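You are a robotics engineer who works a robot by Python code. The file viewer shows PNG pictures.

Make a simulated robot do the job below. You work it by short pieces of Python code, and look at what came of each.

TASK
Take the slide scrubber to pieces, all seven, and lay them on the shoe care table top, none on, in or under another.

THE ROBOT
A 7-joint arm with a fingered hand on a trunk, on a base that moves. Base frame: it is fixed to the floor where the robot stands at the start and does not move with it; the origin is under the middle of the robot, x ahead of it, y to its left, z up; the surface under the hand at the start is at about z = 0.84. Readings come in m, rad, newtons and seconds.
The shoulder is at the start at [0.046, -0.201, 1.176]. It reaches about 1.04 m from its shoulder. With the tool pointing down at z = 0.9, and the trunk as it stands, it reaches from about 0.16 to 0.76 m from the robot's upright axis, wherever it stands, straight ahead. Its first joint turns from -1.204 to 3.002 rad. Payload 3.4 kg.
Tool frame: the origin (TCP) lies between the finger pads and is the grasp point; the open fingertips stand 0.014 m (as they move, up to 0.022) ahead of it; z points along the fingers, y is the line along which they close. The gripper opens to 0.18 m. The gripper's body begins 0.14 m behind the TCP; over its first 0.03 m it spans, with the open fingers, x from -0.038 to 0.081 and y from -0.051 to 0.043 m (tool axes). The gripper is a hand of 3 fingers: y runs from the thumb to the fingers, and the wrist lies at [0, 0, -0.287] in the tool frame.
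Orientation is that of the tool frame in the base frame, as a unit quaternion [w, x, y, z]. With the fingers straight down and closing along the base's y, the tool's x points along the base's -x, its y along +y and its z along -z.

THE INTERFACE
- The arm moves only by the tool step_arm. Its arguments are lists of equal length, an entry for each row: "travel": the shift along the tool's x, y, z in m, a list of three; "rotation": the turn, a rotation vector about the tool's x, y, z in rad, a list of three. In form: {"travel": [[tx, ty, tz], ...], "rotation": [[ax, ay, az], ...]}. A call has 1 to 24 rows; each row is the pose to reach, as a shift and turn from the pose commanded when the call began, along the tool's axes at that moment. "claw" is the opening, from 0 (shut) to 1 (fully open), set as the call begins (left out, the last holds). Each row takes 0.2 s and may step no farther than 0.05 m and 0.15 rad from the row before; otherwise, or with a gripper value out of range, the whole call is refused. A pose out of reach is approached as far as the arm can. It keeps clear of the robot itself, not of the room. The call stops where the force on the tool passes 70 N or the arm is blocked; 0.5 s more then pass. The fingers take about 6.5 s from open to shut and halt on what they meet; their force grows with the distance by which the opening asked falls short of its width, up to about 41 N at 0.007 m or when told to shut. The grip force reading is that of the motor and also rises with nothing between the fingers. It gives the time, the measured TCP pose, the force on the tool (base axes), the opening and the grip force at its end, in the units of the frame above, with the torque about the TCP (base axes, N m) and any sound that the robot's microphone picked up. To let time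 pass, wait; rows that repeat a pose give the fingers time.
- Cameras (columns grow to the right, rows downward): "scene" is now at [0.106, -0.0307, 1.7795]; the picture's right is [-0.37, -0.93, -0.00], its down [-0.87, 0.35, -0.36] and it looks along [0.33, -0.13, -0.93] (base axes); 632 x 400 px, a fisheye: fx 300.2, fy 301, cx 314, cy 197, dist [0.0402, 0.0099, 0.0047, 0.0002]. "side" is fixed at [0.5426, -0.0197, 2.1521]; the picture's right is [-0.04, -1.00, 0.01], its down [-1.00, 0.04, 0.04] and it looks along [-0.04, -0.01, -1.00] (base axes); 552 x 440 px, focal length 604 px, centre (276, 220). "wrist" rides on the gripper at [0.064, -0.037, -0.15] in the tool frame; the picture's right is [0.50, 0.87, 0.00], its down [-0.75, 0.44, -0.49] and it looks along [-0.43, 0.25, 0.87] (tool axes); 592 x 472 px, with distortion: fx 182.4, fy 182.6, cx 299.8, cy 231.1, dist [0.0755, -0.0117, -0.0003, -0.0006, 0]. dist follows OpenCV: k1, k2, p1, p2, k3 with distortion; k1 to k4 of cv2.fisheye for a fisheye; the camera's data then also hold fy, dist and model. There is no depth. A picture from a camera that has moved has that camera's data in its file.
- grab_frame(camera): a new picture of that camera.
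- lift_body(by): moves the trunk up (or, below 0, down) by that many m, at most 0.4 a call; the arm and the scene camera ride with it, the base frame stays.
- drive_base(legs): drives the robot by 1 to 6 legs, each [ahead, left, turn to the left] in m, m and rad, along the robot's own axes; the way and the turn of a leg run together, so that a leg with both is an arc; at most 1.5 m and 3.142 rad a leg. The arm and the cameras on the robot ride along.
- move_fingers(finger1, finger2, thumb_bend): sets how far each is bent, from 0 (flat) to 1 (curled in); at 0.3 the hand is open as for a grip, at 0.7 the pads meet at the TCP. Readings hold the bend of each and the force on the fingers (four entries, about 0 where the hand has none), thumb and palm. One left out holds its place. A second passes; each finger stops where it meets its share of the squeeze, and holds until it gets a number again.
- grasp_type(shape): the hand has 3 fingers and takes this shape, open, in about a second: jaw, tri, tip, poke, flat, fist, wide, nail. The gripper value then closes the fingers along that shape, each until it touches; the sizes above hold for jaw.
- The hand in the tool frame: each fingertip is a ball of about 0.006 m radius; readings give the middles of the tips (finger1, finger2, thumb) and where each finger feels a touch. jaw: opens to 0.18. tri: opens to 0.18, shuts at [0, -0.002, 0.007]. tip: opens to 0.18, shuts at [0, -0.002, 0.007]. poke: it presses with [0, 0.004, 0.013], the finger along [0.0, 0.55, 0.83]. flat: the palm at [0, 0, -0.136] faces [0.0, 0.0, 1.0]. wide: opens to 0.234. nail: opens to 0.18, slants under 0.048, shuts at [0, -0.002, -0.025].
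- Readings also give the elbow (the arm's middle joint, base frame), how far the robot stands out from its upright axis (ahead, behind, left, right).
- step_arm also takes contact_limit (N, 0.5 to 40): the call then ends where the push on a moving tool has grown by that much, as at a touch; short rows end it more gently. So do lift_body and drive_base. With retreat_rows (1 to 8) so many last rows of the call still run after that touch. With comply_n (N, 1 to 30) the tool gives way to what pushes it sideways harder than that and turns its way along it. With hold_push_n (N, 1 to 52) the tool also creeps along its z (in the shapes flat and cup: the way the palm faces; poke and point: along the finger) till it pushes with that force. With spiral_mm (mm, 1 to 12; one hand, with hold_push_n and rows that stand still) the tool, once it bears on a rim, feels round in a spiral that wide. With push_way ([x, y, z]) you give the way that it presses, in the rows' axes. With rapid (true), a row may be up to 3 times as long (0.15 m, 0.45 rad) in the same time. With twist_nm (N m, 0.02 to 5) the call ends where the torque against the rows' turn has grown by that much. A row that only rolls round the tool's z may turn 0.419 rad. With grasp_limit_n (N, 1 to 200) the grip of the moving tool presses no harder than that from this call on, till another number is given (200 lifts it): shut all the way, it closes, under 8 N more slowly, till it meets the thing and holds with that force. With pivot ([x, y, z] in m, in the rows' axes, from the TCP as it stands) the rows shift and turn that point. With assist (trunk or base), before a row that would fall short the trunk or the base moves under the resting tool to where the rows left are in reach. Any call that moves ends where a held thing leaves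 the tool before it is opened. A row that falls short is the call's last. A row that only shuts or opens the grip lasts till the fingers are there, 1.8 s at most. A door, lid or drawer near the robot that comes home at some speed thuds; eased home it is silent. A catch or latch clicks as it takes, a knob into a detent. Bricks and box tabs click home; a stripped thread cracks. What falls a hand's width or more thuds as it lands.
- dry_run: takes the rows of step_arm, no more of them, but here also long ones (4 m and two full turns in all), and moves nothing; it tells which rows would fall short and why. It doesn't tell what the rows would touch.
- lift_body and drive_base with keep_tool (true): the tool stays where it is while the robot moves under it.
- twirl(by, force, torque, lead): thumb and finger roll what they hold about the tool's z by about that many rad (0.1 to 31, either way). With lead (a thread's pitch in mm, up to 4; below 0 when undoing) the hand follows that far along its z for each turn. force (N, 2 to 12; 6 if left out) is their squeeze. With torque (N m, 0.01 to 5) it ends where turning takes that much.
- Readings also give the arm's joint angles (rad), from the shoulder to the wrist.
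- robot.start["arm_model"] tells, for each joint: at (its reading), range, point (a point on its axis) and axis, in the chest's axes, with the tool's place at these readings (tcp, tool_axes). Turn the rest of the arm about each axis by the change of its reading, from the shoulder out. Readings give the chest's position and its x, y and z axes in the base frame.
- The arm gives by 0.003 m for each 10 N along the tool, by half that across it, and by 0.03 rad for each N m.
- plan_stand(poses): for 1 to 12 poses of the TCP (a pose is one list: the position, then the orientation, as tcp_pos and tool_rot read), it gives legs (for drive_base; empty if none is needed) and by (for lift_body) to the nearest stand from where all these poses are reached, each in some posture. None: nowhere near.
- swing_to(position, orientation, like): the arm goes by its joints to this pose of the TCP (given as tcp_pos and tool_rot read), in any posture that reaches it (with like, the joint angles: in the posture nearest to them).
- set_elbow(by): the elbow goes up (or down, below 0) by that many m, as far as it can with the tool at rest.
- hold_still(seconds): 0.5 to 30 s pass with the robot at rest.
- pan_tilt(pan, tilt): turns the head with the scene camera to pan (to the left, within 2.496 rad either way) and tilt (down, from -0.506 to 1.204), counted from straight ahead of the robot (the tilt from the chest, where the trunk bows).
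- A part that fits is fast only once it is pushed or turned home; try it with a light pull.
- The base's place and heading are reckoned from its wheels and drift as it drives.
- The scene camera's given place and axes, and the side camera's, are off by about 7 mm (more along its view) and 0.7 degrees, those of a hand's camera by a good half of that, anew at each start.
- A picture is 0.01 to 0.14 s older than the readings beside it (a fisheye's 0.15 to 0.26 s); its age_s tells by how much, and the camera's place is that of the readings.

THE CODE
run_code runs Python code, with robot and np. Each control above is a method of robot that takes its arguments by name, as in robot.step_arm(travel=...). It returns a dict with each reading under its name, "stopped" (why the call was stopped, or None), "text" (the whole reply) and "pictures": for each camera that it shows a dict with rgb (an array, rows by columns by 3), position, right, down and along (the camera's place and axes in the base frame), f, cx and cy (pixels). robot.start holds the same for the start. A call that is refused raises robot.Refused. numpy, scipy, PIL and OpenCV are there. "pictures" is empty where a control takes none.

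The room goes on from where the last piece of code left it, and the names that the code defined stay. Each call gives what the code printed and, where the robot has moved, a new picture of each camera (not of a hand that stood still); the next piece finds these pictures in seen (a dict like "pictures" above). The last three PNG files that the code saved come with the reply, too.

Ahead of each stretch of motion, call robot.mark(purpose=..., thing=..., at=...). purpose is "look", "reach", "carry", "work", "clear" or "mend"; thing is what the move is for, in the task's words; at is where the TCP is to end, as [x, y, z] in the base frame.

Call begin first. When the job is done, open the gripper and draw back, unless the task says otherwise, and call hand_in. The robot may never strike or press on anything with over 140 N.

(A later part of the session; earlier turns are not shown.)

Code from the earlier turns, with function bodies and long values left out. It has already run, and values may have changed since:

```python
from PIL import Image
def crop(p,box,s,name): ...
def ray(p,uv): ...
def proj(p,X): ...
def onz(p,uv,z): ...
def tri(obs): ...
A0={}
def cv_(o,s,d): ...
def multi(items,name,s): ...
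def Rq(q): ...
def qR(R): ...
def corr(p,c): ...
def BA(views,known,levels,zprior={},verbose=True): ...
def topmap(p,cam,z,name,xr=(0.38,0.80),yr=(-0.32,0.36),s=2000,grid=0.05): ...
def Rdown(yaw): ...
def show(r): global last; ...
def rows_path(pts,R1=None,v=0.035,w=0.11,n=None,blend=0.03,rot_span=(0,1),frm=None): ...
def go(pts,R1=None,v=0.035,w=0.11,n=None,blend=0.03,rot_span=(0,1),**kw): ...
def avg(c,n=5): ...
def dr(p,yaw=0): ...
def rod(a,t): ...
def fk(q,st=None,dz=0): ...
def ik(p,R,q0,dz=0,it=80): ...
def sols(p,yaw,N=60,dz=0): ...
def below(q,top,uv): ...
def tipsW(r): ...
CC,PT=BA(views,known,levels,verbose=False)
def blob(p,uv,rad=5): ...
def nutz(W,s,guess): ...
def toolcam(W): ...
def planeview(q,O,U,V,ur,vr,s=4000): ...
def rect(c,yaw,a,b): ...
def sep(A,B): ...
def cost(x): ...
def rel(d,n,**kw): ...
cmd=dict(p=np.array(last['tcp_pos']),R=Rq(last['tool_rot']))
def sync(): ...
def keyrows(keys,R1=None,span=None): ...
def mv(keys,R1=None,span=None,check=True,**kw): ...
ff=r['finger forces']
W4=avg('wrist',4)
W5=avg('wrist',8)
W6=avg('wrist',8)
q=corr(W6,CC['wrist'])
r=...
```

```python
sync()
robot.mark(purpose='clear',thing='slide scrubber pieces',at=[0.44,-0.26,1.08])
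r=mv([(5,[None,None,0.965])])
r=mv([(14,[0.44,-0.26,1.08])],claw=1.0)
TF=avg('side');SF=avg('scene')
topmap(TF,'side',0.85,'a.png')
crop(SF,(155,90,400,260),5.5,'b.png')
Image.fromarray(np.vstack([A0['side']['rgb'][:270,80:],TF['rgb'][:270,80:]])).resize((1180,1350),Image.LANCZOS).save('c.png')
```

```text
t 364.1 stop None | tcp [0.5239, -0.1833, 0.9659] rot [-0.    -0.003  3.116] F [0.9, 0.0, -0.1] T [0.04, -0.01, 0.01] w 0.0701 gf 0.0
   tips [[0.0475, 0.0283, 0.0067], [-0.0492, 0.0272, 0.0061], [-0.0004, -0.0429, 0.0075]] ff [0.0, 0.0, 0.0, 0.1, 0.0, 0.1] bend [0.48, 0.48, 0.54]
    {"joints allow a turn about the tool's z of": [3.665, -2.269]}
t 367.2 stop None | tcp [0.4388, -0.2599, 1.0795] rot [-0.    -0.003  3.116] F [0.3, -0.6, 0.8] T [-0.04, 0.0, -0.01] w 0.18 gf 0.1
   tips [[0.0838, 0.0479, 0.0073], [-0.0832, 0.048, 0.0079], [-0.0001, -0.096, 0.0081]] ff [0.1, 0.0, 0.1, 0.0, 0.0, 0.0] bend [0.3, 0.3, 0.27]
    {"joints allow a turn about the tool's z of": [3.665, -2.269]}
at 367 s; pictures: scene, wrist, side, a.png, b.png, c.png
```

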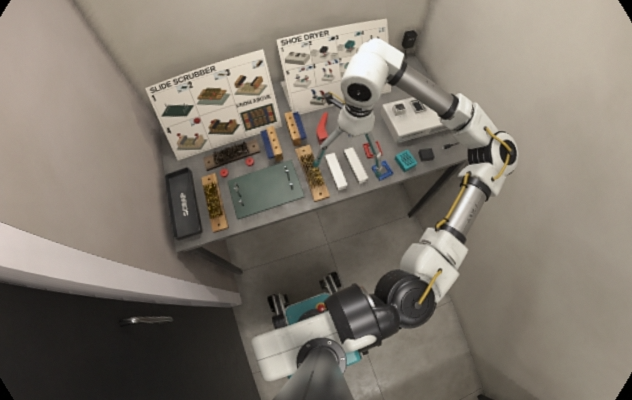

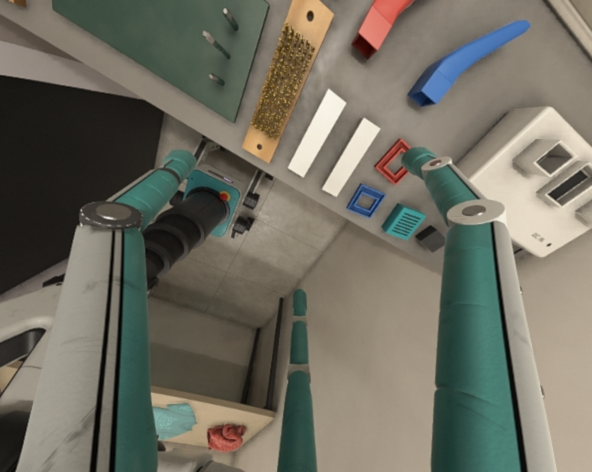

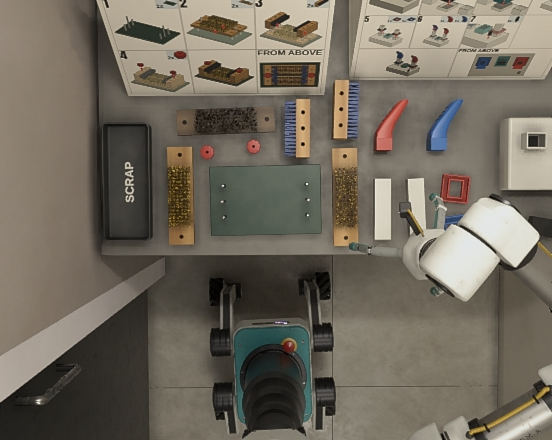

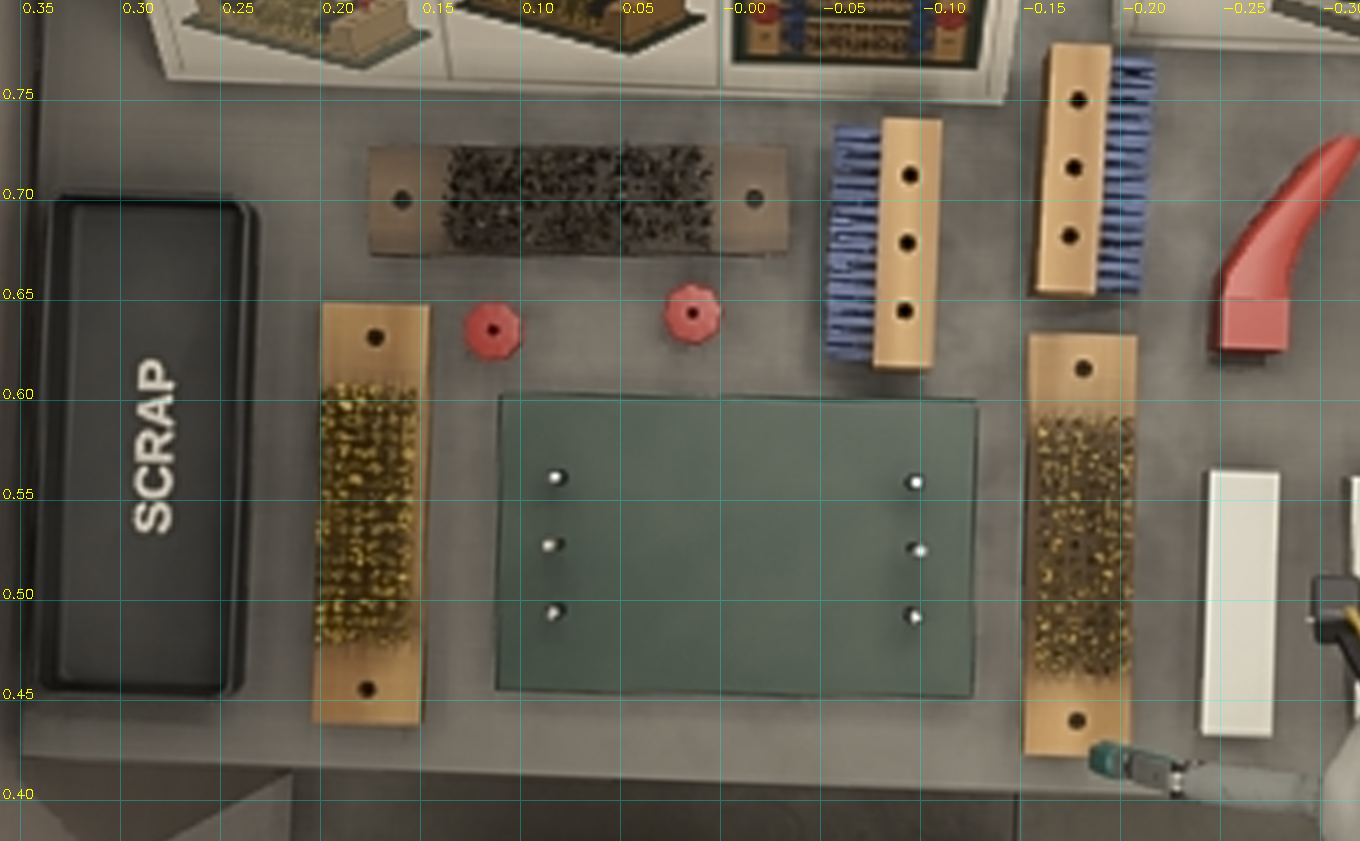

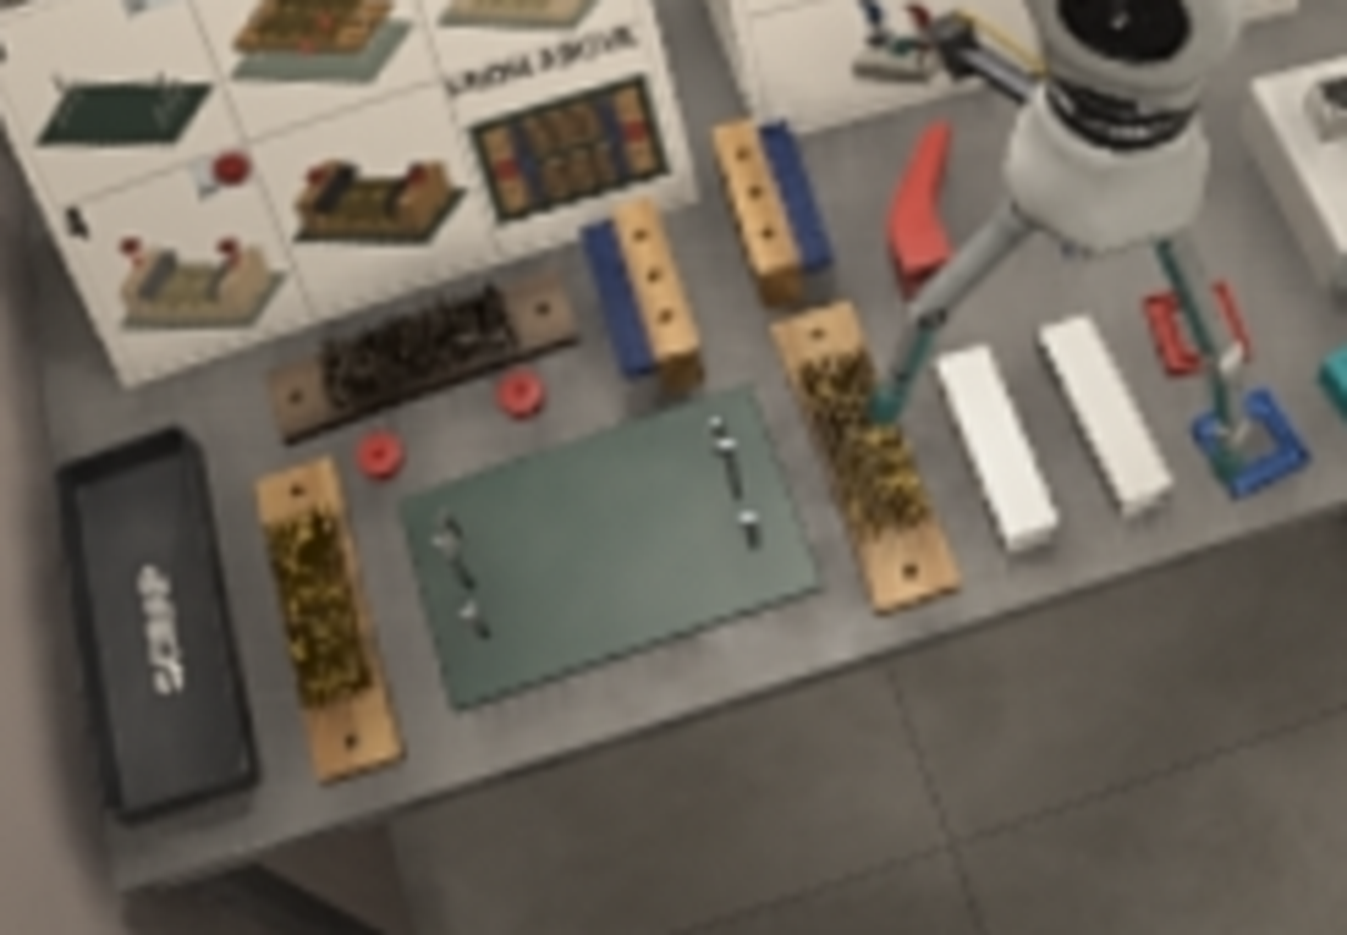

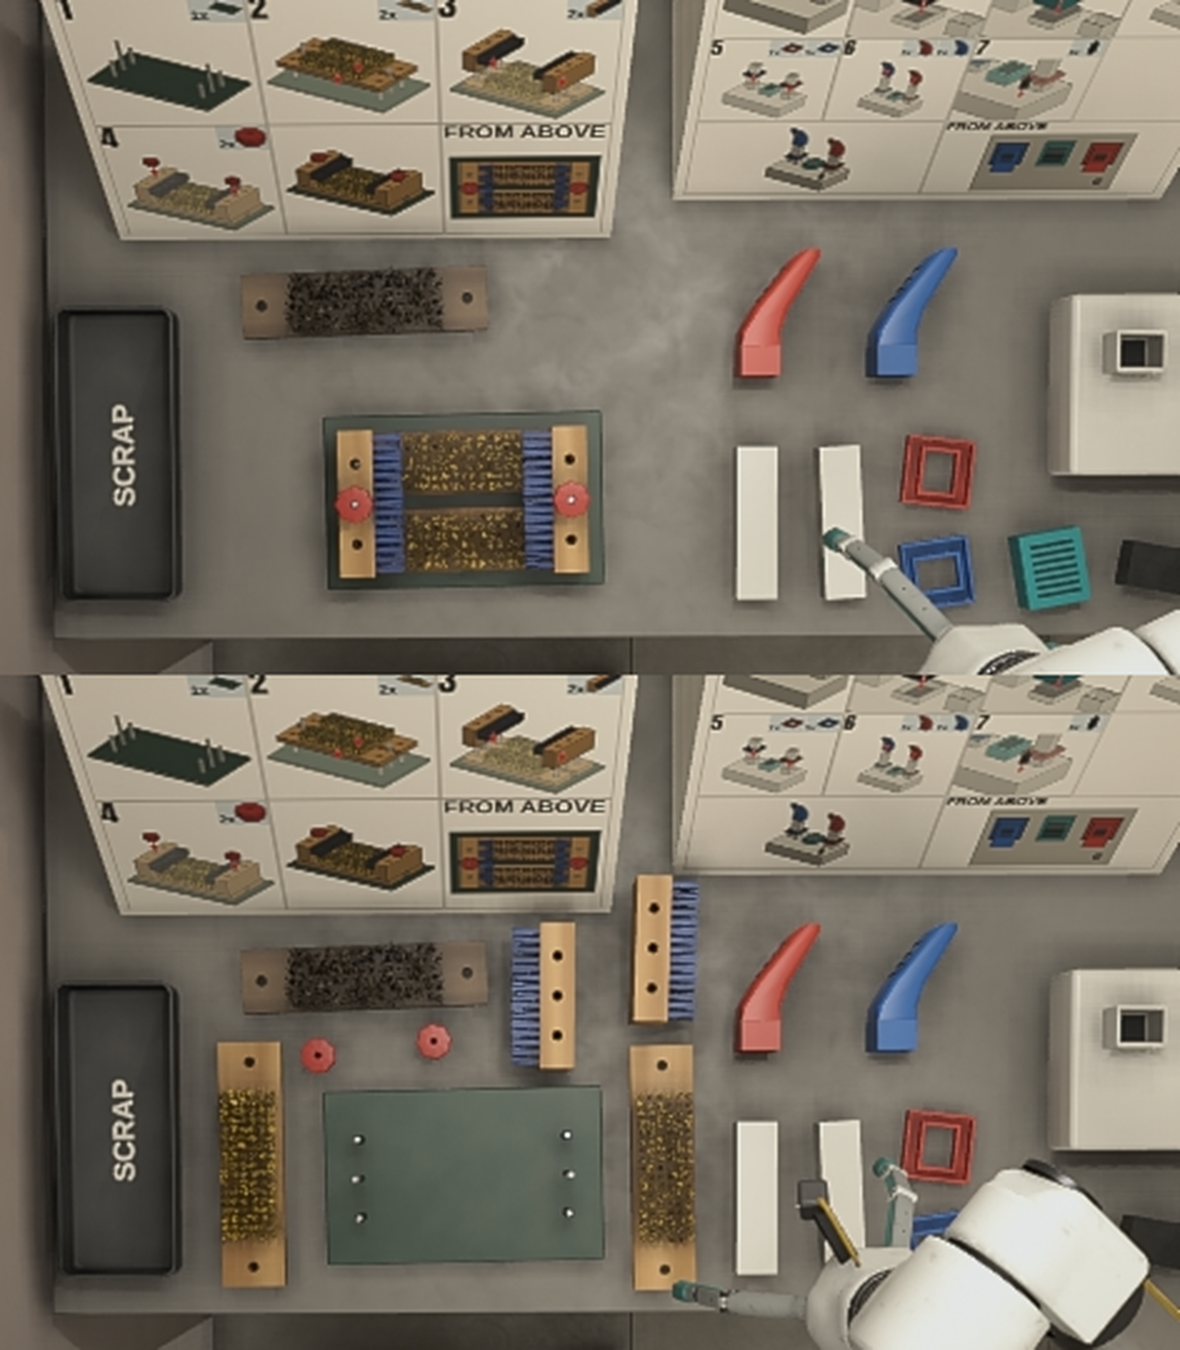

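Request:
hand_in()

```text
Handed in.
```

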